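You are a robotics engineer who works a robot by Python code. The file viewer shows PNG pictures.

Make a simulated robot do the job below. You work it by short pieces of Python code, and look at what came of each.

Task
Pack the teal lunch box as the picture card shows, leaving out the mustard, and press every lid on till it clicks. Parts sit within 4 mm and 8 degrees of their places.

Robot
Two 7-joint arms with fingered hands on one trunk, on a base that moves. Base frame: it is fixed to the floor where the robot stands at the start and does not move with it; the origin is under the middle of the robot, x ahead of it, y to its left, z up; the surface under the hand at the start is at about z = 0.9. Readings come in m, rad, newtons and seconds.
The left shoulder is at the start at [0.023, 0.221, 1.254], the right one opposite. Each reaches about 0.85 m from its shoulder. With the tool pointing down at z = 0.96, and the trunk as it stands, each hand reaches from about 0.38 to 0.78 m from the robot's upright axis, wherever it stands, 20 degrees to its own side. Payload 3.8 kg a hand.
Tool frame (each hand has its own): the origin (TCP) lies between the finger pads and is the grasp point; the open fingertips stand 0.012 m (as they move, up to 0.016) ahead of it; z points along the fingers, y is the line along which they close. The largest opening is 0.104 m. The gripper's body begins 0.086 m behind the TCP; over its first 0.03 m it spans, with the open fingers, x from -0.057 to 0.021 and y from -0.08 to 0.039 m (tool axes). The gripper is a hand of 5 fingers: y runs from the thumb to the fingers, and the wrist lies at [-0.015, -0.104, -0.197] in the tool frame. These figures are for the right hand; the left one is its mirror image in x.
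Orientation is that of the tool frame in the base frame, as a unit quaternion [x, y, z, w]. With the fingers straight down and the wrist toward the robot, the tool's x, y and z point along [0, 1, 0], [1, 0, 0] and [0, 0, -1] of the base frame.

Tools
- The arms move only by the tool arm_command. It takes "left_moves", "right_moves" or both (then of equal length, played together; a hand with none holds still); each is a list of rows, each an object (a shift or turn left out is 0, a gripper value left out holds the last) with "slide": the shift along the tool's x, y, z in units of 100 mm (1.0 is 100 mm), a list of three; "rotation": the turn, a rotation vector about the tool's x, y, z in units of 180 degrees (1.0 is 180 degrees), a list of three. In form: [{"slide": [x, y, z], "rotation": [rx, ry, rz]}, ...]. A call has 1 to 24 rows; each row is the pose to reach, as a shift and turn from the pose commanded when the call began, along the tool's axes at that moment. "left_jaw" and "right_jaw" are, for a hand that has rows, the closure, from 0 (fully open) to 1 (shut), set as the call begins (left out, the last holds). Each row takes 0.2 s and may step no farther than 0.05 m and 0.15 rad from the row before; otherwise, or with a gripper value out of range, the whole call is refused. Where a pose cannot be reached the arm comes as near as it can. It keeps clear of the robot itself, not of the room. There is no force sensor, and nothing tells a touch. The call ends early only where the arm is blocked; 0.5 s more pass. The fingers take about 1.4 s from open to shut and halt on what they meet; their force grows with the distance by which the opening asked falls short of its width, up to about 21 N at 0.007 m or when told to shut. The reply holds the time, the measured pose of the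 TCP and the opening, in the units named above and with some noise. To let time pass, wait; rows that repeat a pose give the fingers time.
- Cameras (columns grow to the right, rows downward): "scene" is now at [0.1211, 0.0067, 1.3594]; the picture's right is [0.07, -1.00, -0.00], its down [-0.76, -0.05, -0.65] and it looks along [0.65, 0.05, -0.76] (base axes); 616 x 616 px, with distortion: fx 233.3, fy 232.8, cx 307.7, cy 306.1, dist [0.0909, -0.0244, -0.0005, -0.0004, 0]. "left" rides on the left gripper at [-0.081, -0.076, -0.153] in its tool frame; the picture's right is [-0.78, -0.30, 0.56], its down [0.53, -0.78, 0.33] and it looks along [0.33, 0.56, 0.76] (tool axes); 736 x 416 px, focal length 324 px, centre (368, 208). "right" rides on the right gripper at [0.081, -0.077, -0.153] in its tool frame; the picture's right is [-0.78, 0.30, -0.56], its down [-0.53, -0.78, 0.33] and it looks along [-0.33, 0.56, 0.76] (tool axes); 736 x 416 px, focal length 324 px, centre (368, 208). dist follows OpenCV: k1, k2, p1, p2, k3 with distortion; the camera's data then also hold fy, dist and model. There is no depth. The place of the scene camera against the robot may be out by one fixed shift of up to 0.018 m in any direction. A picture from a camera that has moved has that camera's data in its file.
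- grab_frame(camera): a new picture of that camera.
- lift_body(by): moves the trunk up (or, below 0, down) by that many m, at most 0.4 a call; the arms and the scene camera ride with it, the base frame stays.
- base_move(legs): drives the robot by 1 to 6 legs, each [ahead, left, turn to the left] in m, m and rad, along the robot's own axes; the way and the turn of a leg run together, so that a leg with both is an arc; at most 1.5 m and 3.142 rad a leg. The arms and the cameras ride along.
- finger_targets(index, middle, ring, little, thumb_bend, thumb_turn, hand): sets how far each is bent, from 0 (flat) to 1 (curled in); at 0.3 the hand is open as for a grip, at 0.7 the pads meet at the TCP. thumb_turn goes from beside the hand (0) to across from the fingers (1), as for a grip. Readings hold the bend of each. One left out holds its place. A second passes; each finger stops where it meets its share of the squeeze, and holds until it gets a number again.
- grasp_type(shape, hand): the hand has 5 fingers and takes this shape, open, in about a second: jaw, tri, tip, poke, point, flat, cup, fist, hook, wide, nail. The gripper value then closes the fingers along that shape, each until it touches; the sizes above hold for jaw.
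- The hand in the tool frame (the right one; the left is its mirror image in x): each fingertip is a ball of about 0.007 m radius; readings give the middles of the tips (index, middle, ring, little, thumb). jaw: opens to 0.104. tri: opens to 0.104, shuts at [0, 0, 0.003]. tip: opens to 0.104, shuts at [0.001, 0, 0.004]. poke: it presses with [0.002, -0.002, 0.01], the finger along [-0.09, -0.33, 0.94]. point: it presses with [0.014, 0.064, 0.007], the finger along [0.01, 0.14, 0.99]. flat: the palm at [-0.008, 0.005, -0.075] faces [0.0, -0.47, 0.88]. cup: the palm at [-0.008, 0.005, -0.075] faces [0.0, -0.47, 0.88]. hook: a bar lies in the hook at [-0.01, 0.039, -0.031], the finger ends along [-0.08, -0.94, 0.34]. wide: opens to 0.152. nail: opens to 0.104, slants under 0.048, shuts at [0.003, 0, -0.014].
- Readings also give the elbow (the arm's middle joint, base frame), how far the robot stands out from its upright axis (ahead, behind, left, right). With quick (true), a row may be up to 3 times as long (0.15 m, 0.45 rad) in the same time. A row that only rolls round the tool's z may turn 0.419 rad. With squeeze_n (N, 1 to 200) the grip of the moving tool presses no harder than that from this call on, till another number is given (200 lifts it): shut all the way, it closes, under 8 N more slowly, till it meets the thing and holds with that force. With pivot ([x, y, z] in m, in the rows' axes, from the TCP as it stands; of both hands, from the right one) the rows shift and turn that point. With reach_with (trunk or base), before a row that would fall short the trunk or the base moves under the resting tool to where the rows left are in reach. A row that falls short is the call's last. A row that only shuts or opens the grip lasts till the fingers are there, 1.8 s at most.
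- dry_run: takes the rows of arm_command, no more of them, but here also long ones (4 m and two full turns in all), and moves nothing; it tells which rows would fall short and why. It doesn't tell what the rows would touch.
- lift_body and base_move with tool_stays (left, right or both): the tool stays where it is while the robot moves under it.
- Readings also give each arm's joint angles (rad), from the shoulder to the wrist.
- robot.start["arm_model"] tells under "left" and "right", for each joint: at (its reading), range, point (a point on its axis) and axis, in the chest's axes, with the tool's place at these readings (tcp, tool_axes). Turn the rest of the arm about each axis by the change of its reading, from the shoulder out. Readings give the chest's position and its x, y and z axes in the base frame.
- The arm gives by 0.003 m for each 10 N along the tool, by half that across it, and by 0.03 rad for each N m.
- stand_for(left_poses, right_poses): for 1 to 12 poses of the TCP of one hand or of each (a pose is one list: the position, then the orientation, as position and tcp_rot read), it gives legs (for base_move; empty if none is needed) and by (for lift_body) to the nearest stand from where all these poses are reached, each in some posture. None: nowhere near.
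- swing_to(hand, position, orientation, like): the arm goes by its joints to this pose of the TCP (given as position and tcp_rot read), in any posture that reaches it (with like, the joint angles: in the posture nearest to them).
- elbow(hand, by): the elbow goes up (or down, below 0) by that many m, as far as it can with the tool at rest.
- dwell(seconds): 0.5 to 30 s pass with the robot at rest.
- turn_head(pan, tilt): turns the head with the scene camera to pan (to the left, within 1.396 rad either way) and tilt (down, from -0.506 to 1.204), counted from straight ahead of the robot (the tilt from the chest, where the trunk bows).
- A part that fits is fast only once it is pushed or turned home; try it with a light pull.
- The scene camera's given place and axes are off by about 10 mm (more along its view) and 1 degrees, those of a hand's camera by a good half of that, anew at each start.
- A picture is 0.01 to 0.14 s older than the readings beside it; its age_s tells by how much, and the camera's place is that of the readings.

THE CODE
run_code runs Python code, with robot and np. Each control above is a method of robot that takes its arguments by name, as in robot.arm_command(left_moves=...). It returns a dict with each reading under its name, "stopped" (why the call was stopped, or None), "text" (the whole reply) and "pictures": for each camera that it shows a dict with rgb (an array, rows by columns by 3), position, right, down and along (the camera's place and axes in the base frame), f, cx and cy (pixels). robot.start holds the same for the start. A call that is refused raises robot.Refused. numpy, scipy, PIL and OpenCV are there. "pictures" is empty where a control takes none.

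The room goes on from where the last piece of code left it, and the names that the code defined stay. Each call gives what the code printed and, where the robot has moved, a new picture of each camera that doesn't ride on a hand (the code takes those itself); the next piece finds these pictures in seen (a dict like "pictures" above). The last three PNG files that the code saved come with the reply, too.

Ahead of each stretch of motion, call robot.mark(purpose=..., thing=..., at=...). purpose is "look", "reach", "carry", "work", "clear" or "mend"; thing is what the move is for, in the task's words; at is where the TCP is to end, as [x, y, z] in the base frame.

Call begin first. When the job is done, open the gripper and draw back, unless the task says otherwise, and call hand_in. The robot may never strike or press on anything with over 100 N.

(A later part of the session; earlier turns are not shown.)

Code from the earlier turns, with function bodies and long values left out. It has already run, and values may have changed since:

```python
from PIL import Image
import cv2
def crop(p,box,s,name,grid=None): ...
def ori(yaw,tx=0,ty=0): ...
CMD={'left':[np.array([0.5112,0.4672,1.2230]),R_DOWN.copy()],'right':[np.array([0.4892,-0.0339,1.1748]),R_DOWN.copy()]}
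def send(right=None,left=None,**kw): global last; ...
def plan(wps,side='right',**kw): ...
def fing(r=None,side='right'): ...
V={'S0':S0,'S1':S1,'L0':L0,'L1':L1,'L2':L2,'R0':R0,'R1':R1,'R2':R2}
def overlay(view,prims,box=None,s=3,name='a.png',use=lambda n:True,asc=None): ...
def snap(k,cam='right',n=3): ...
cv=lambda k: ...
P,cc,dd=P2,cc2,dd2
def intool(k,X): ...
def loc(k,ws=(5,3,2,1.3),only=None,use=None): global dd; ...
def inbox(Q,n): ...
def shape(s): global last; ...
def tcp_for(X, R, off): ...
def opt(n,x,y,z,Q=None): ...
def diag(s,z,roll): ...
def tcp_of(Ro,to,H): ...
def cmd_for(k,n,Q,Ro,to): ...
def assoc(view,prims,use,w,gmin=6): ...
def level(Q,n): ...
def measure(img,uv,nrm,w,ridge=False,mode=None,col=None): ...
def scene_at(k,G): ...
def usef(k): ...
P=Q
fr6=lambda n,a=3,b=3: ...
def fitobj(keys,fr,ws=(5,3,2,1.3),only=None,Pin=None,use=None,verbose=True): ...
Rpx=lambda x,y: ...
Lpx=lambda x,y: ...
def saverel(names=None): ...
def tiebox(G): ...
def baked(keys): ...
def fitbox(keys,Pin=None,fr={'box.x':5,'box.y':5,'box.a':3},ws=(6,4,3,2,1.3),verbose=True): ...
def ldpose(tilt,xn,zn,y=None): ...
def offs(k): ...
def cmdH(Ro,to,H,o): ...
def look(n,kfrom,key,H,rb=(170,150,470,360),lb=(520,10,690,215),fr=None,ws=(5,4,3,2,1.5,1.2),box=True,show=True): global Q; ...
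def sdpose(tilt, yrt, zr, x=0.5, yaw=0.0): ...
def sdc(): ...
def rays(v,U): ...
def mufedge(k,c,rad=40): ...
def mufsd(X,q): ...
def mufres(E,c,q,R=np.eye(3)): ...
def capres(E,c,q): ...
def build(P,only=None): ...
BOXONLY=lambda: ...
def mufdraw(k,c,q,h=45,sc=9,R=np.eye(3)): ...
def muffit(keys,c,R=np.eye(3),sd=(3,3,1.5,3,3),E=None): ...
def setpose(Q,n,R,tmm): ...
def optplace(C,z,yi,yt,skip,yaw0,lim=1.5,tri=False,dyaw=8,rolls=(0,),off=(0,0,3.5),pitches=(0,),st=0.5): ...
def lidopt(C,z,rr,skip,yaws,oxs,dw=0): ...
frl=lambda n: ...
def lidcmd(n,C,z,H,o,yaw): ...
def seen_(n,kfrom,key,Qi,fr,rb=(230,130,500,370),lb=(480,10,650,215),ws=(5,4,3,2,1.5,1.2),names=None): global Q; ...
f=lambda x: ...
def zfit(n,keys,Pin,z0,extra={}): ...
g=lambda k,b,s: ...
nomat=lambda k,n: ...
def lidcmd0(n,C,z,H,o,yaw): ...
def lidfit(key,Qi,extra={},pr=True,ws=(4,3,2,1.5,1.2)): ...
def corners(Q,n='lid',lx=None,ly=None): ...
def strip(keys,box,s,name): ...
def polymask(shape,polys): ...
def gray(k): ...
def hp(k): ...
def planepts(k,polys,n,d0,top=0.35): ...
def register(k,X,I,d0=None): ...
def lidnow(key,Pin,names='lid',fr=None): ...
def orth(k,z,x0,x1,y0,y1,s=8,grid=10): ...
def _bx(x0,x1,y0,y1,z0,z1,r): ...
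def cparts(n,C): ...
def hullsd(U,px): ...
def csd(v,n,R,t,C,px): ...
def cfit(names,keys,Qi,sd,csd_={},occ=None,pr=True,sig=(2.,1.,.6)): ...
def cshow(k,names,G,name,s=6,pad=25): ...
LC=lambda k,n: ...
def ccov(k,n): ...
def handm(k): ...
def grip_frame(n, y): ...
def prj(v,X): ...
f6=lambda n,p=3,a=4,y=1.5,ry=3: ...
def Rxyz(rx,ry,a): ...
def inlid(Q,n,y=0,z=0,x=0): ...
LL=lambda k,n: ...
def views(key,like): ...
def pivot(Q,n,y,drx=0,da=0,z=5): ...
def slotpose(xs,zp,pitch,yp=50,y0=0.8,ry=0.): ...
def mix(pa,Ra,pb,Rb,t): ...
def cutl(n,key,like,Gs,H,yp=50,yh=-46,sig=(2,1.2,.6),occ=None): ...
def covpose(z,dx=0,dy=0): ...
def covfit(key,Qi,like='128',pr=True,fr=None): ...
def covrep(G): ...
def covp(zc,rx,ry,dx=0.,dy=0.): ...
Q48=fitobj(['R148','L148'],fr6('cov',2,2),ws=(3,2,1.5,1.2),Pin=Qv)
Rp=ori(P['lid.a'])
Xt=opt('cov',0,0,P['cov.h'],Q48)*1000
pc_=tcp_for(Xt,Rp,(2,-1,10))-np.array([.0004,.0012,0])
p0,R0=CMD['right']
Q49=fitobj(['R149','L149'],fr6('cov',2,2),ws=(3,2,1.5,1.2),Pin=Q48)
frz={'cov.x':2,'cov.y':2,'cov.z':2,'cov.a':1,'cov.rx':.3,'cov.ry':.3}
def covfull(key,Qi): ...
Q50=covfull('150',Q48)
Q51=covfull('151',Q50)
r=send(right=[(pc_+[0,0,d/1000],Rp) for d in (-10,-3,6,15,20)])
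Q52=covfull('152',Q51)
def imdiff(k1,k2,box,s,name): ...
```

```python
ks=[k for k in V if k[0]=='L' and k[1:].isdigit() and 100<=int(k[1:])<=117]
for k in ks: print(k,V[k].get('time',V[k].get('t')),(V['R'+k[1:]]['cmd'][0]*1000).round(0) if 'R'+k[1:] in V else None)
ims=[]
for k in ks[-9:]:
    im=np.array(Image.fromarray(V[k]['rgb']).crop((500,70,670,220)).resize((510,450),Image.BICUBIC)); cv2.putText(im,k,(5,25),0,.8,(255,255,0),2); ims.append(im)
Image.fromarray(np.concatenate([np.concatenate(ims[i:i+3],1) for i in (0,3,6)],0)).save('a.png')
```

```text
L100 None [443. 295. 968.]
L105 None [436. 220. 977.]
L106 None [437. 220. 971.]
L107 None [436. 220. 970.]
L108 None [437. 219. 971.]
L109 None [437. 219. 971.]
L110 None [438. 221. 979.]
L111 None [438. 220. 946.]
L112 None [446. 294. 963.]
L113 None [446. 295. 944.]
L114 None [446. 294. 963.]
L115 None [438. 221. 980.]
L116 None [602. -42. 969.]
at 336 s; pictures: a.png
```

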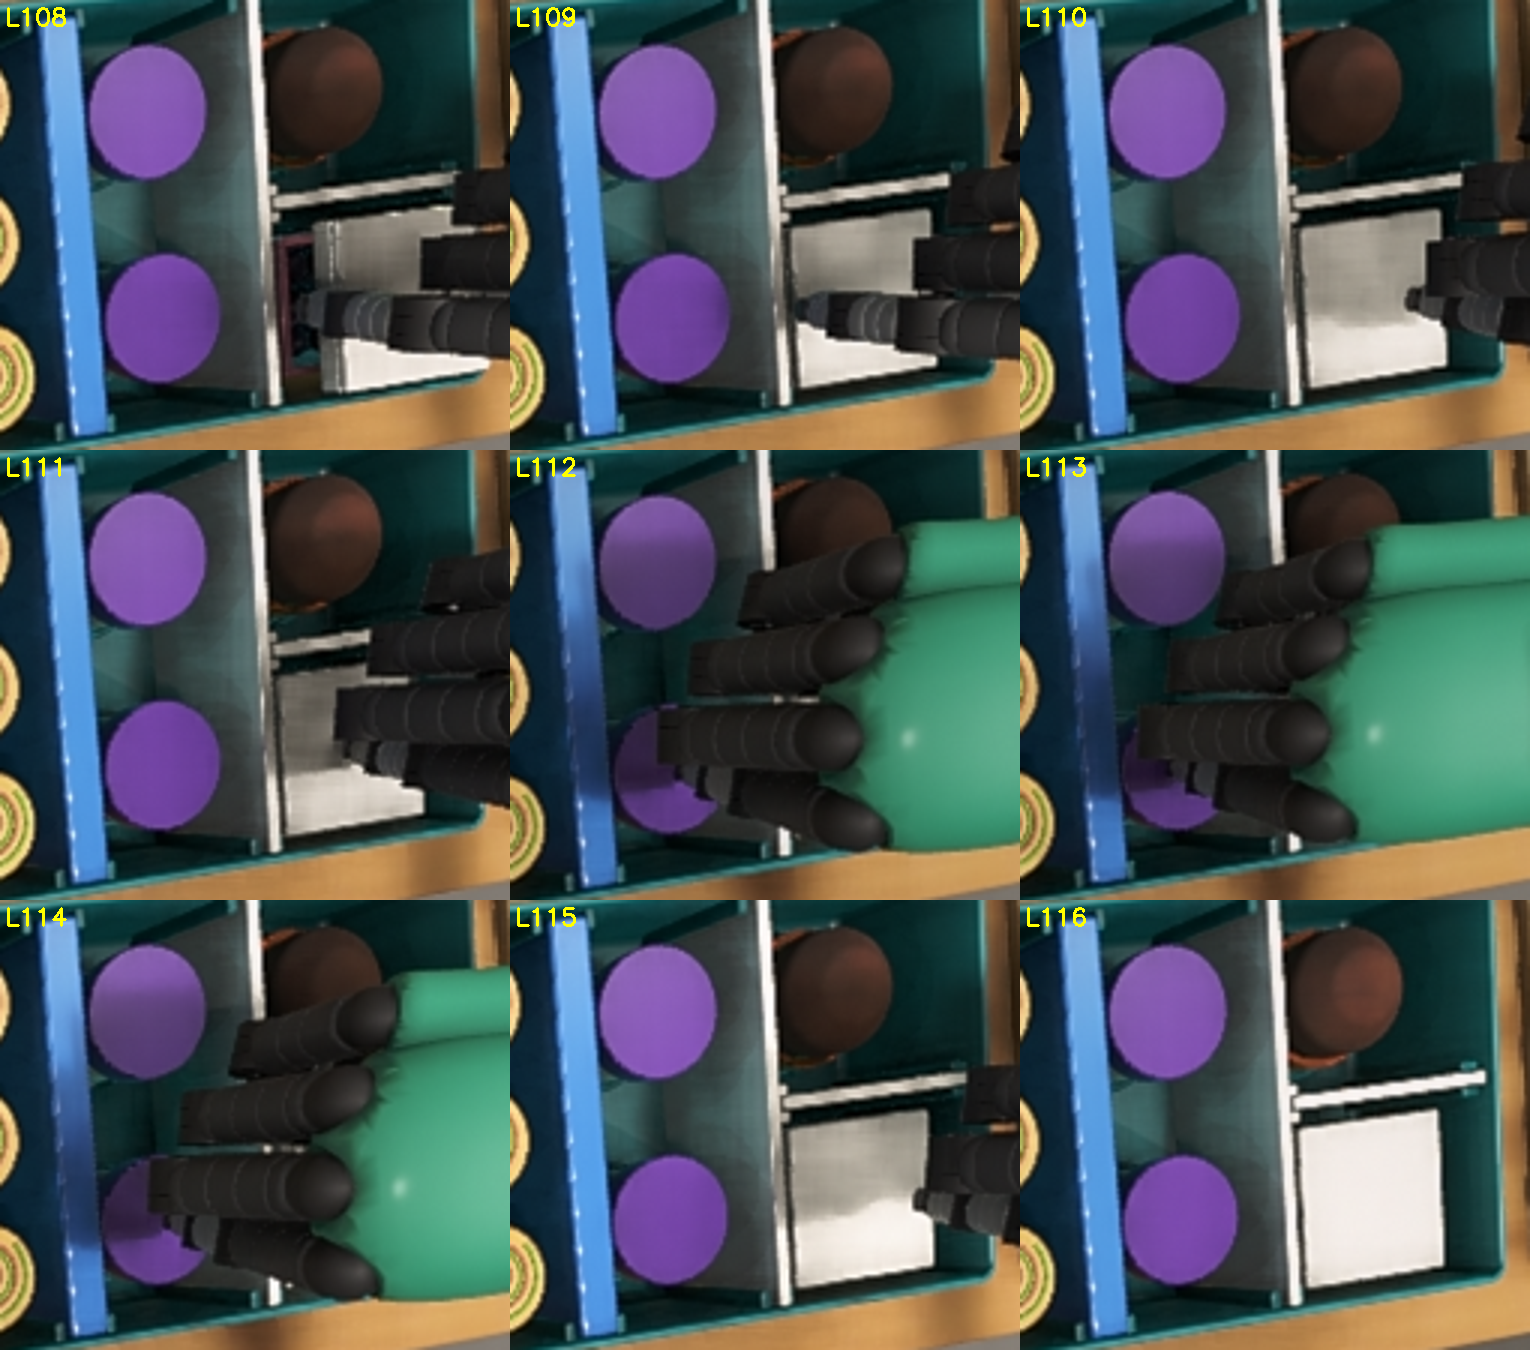

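```python
Pin=dict(P); Pin.update({'lid.x':1500.,'cov.x':1500.,'fork.x':1500.,'spoon.x':1500.})
for key in ('110','115'):
    for n in ('pl1','pl2','wl'):
        G=fitobj(['R'+key,'L'+key],{n+'.x':2,n+'.y':2,n+'.z':3},ws=(3,2,1.5,1.2),Pin=Pin,verbose=False); print(key,n,[round(G[n+'.'+a],1) for a in 'xyz'],end=' | ')
    print()
imdiff('L110','L115',(500,70,670,220),7,'a.png')
```

```text
110 pl1 [513.9, 290.0, 934.5] | 110 pl2 [443.5, 294.7, 935.8] | 110 wl [436.2, 220.5, 937.4] | 
115 pl1 [514.0, 289.9, 934.5] | 115 pl2 [442.9, 294.7, 934.7] | 115 wl [436.1, 220.3, 936.2] |
at 336 s; pictures: a.png
```

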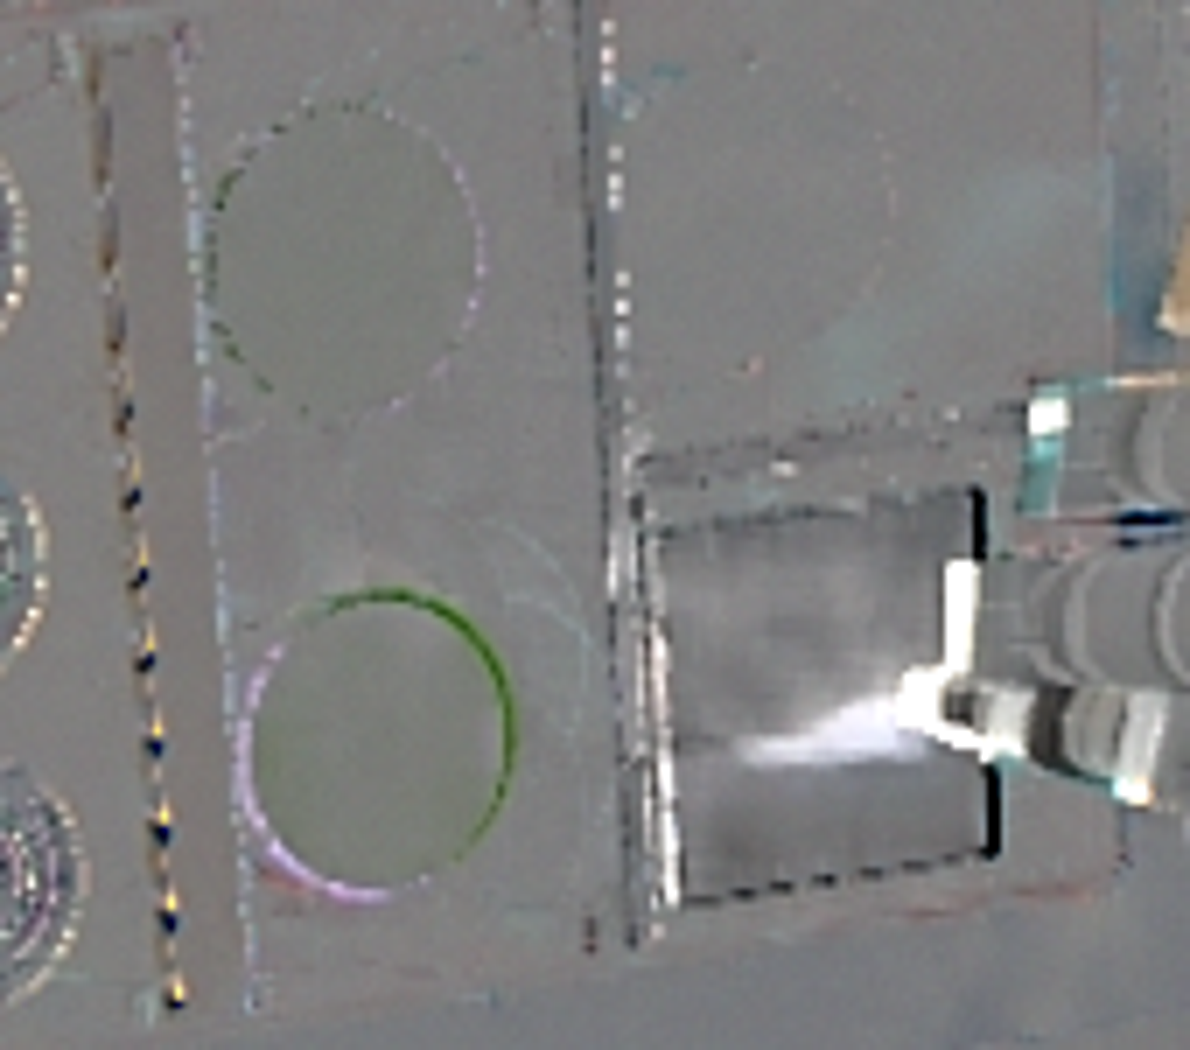

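```python
p0,R0=CMD['right']; pe=np.array([0.42,0.06,1.10])
robot.mark(purpose='clear',thing='packed lunch box',at=[float(v) for v in pe])
r=send(right=plan([(p0+[-0.004,-0.015,0.04],R0),(pe,R0)],vmax=0.045,blend=0.02))
shape('jaw')
views('153','149'); snap('S153','scene'); dd['S153']=dd['S149'].copy()
loc('R153',use=lambda k,n:n.split('/')[0] in ('lid','mat'))
P.update({k:v for k,v in Q52.items() if k.startswith('cov.')})
G=fitobj(['R153','L153','S153'],{**fr6('lid',2,1),**fr6('cov',2,1)},ws=(3,2,1.5,1.2),Pin=P); print(inbox(G,'lid')); covrep(G)
Gm=fitobj(['S153'],{'must.x':3,'must.y':3},ws=(3,2,1.5),Pin=P); print(P['must.x'],P['must.y'])
Image.fromarray(V['R153']['rgb']).resize((1472,832),Image.BICUBIC).save('a.png'); Image.fromarray(V['L153']['rgb']).resize((1472,832),Image.BICUBIC).save('b.png')
s0=robot.start['pictures']['scene']['rgb']; Image.fromarray(np.concatenate([s0[90:420],V['S153']['rgb'][90:420]],0)).resize((1232,1320),Image.BICUBIC).save('c.png')
```

```text
right t 338.0 stopped None pos [0.4215 0.0587 1.0992] err mm [ 1.5 -1.3 -0.8] deg [0.08 0.08 0.14] w 0.0 q [1.92, 1.059, -1.71, 2.327, 1.131, -1.41, 1.374]
jaw [0.33, 0.32, 0.36, 0.41, 0.34, 0.98] [[4.4, 53.3, 4.3], [-11.0, 56.7, 4.1], [-26.8, 51.1, 1.6], [-43.0, 48.2, -15.3], [1.0, -55.2, 3.1]]
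R153 dv [-0.  -0.5  1.2] [-0.06  0.08 -0.07] tool-cmd [1.1 0.4 0.1] [-0.07  0.12 -0.06]
{'R153': (255, 0.09), 'L153': (411, 0.18), 'S153': (454, 0.15)}
lid.x 478.04(0.1); lid.y 285.18(0.1); lid.z 951.82(0.1); lid.a -3.57(0.1); lid.rx -0.06(0.1); lid.ry 0.18(0.1); cov.x 478.25(0.1); cov.y 285.13(0.2); cov.z 970.19(0.2); cov.a -3.71(0.1); cov.rx -0.14(0.2); cov.ry -0.25(0.4)
x 0.5 y 0.3 z 951.8 tilt -0.1 0.2 yaw -0.2
(0, 0)[ 0.2 -0.1 -5.2] (1, 1)[ 0.3 -0.1 -5.1] (1, -1)[-0.  -0.1 -4.9] (-1, 1)[ 0.3  0.  -5.5] (-1, -1)[-0.   0.  -5.3]
{'S153': (92, 0.23)}
must.x 482.53(0.5); must.y -104.43(0.5)
481.39687916085506 -102.94465430324803
at 340 s; pictures: scene, a.png, b.png, c.png
```

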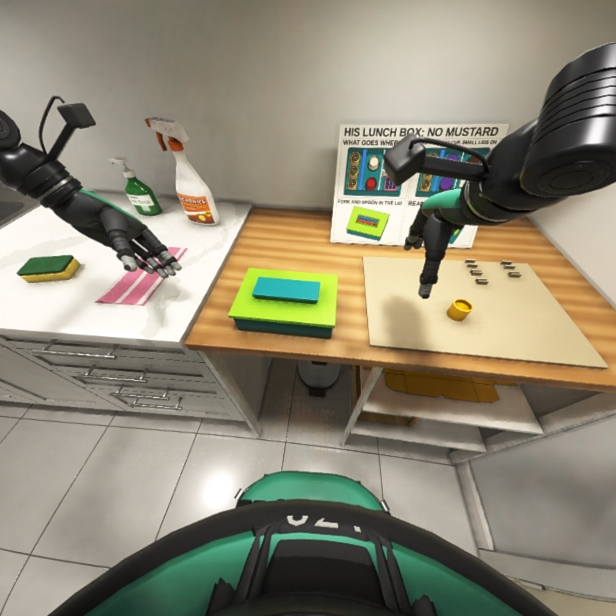

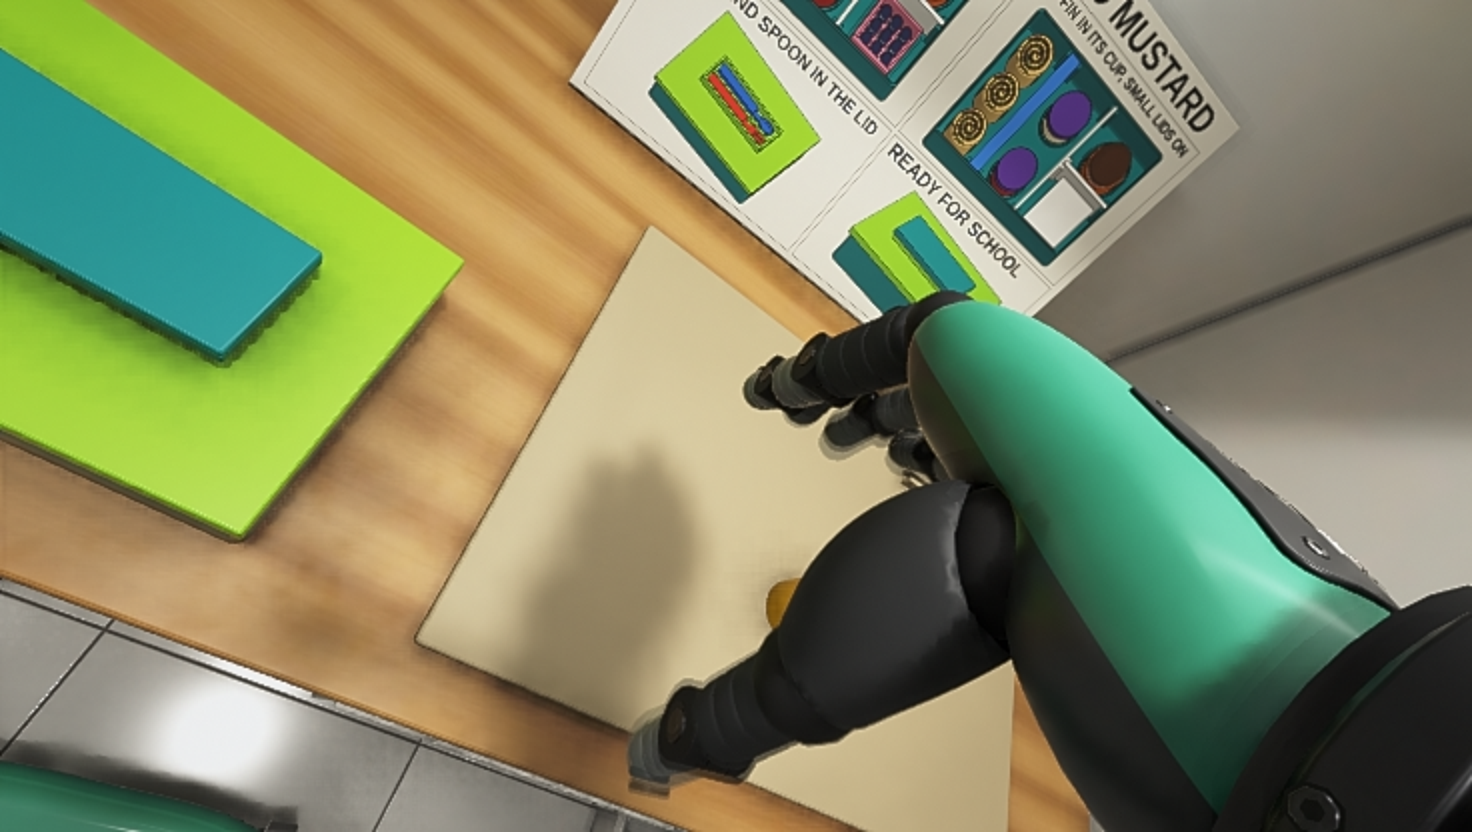

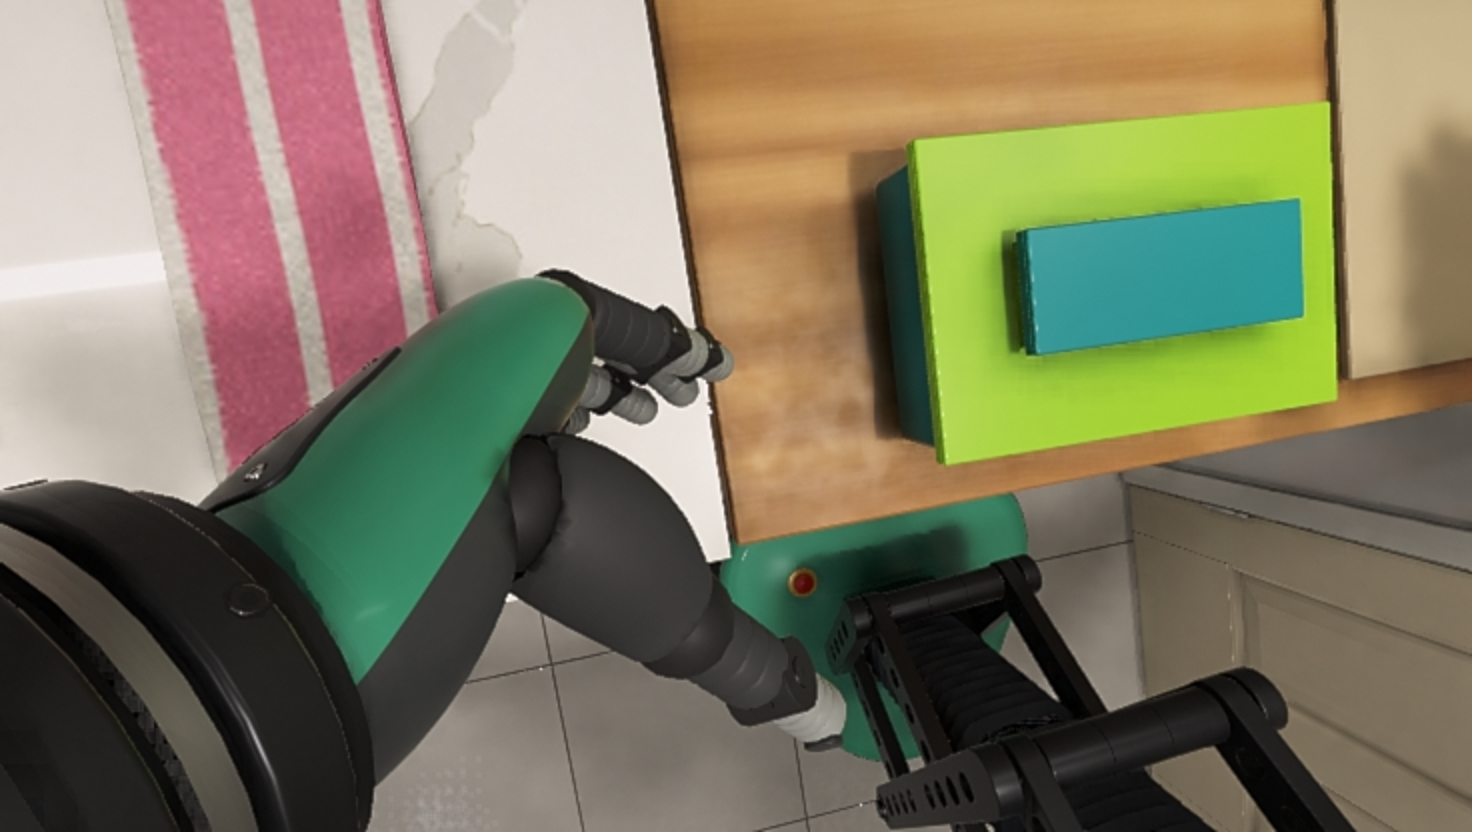

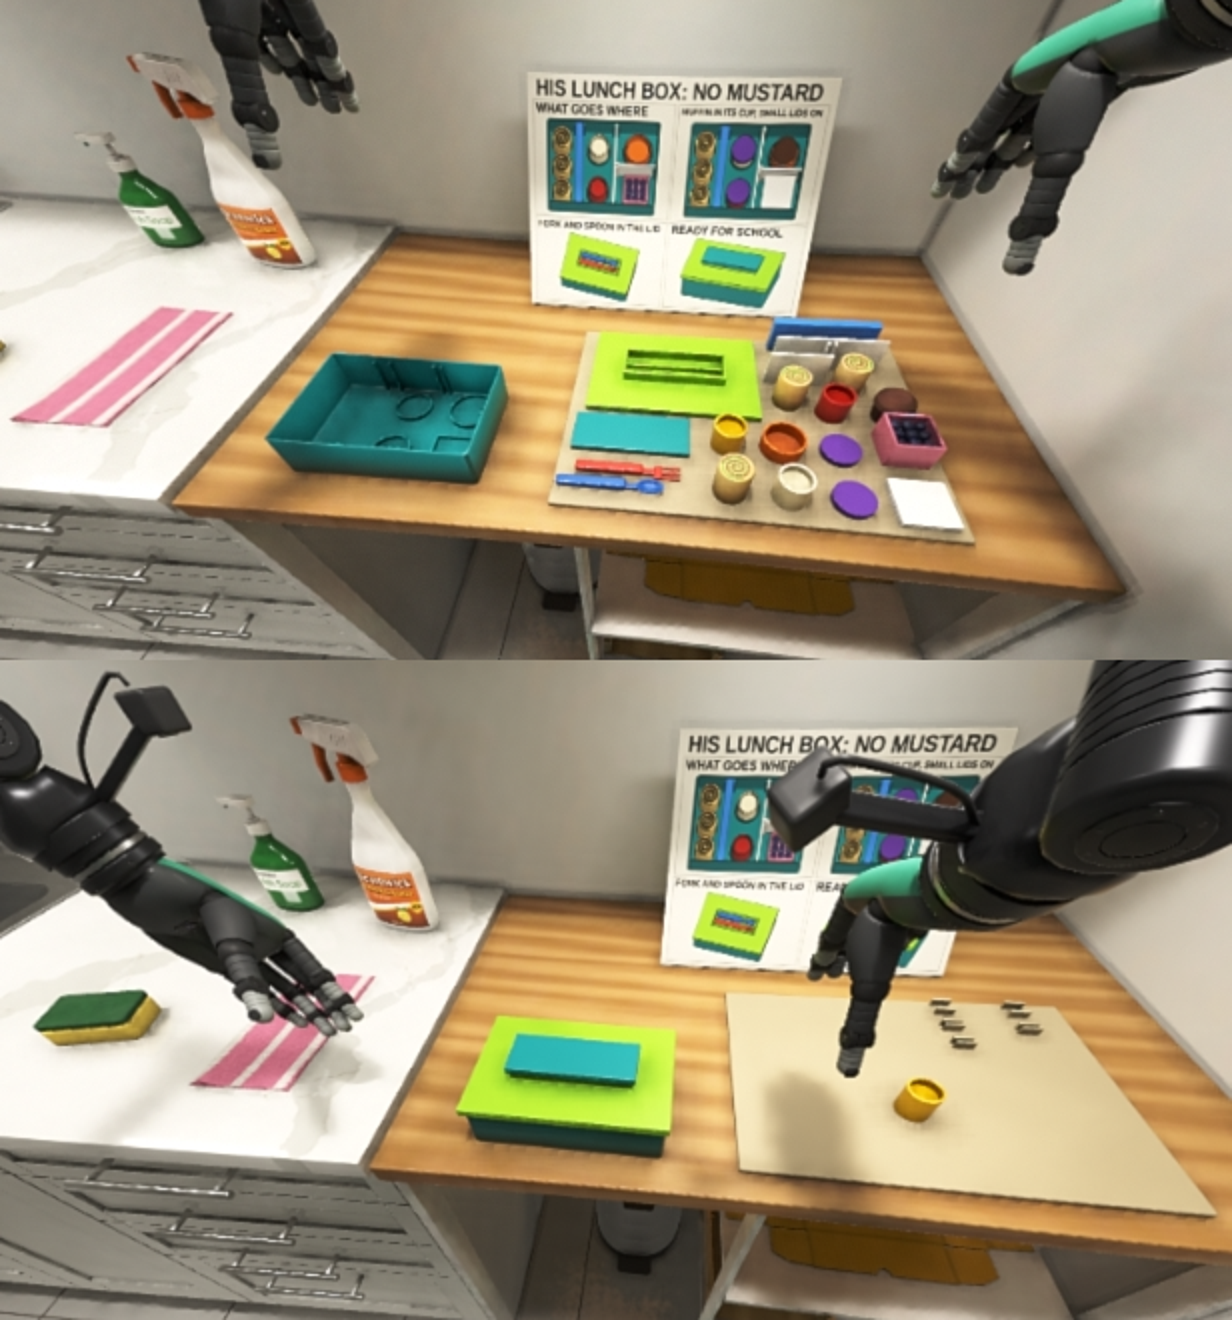

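Request:
hand_in()

```text
Handed in.
```

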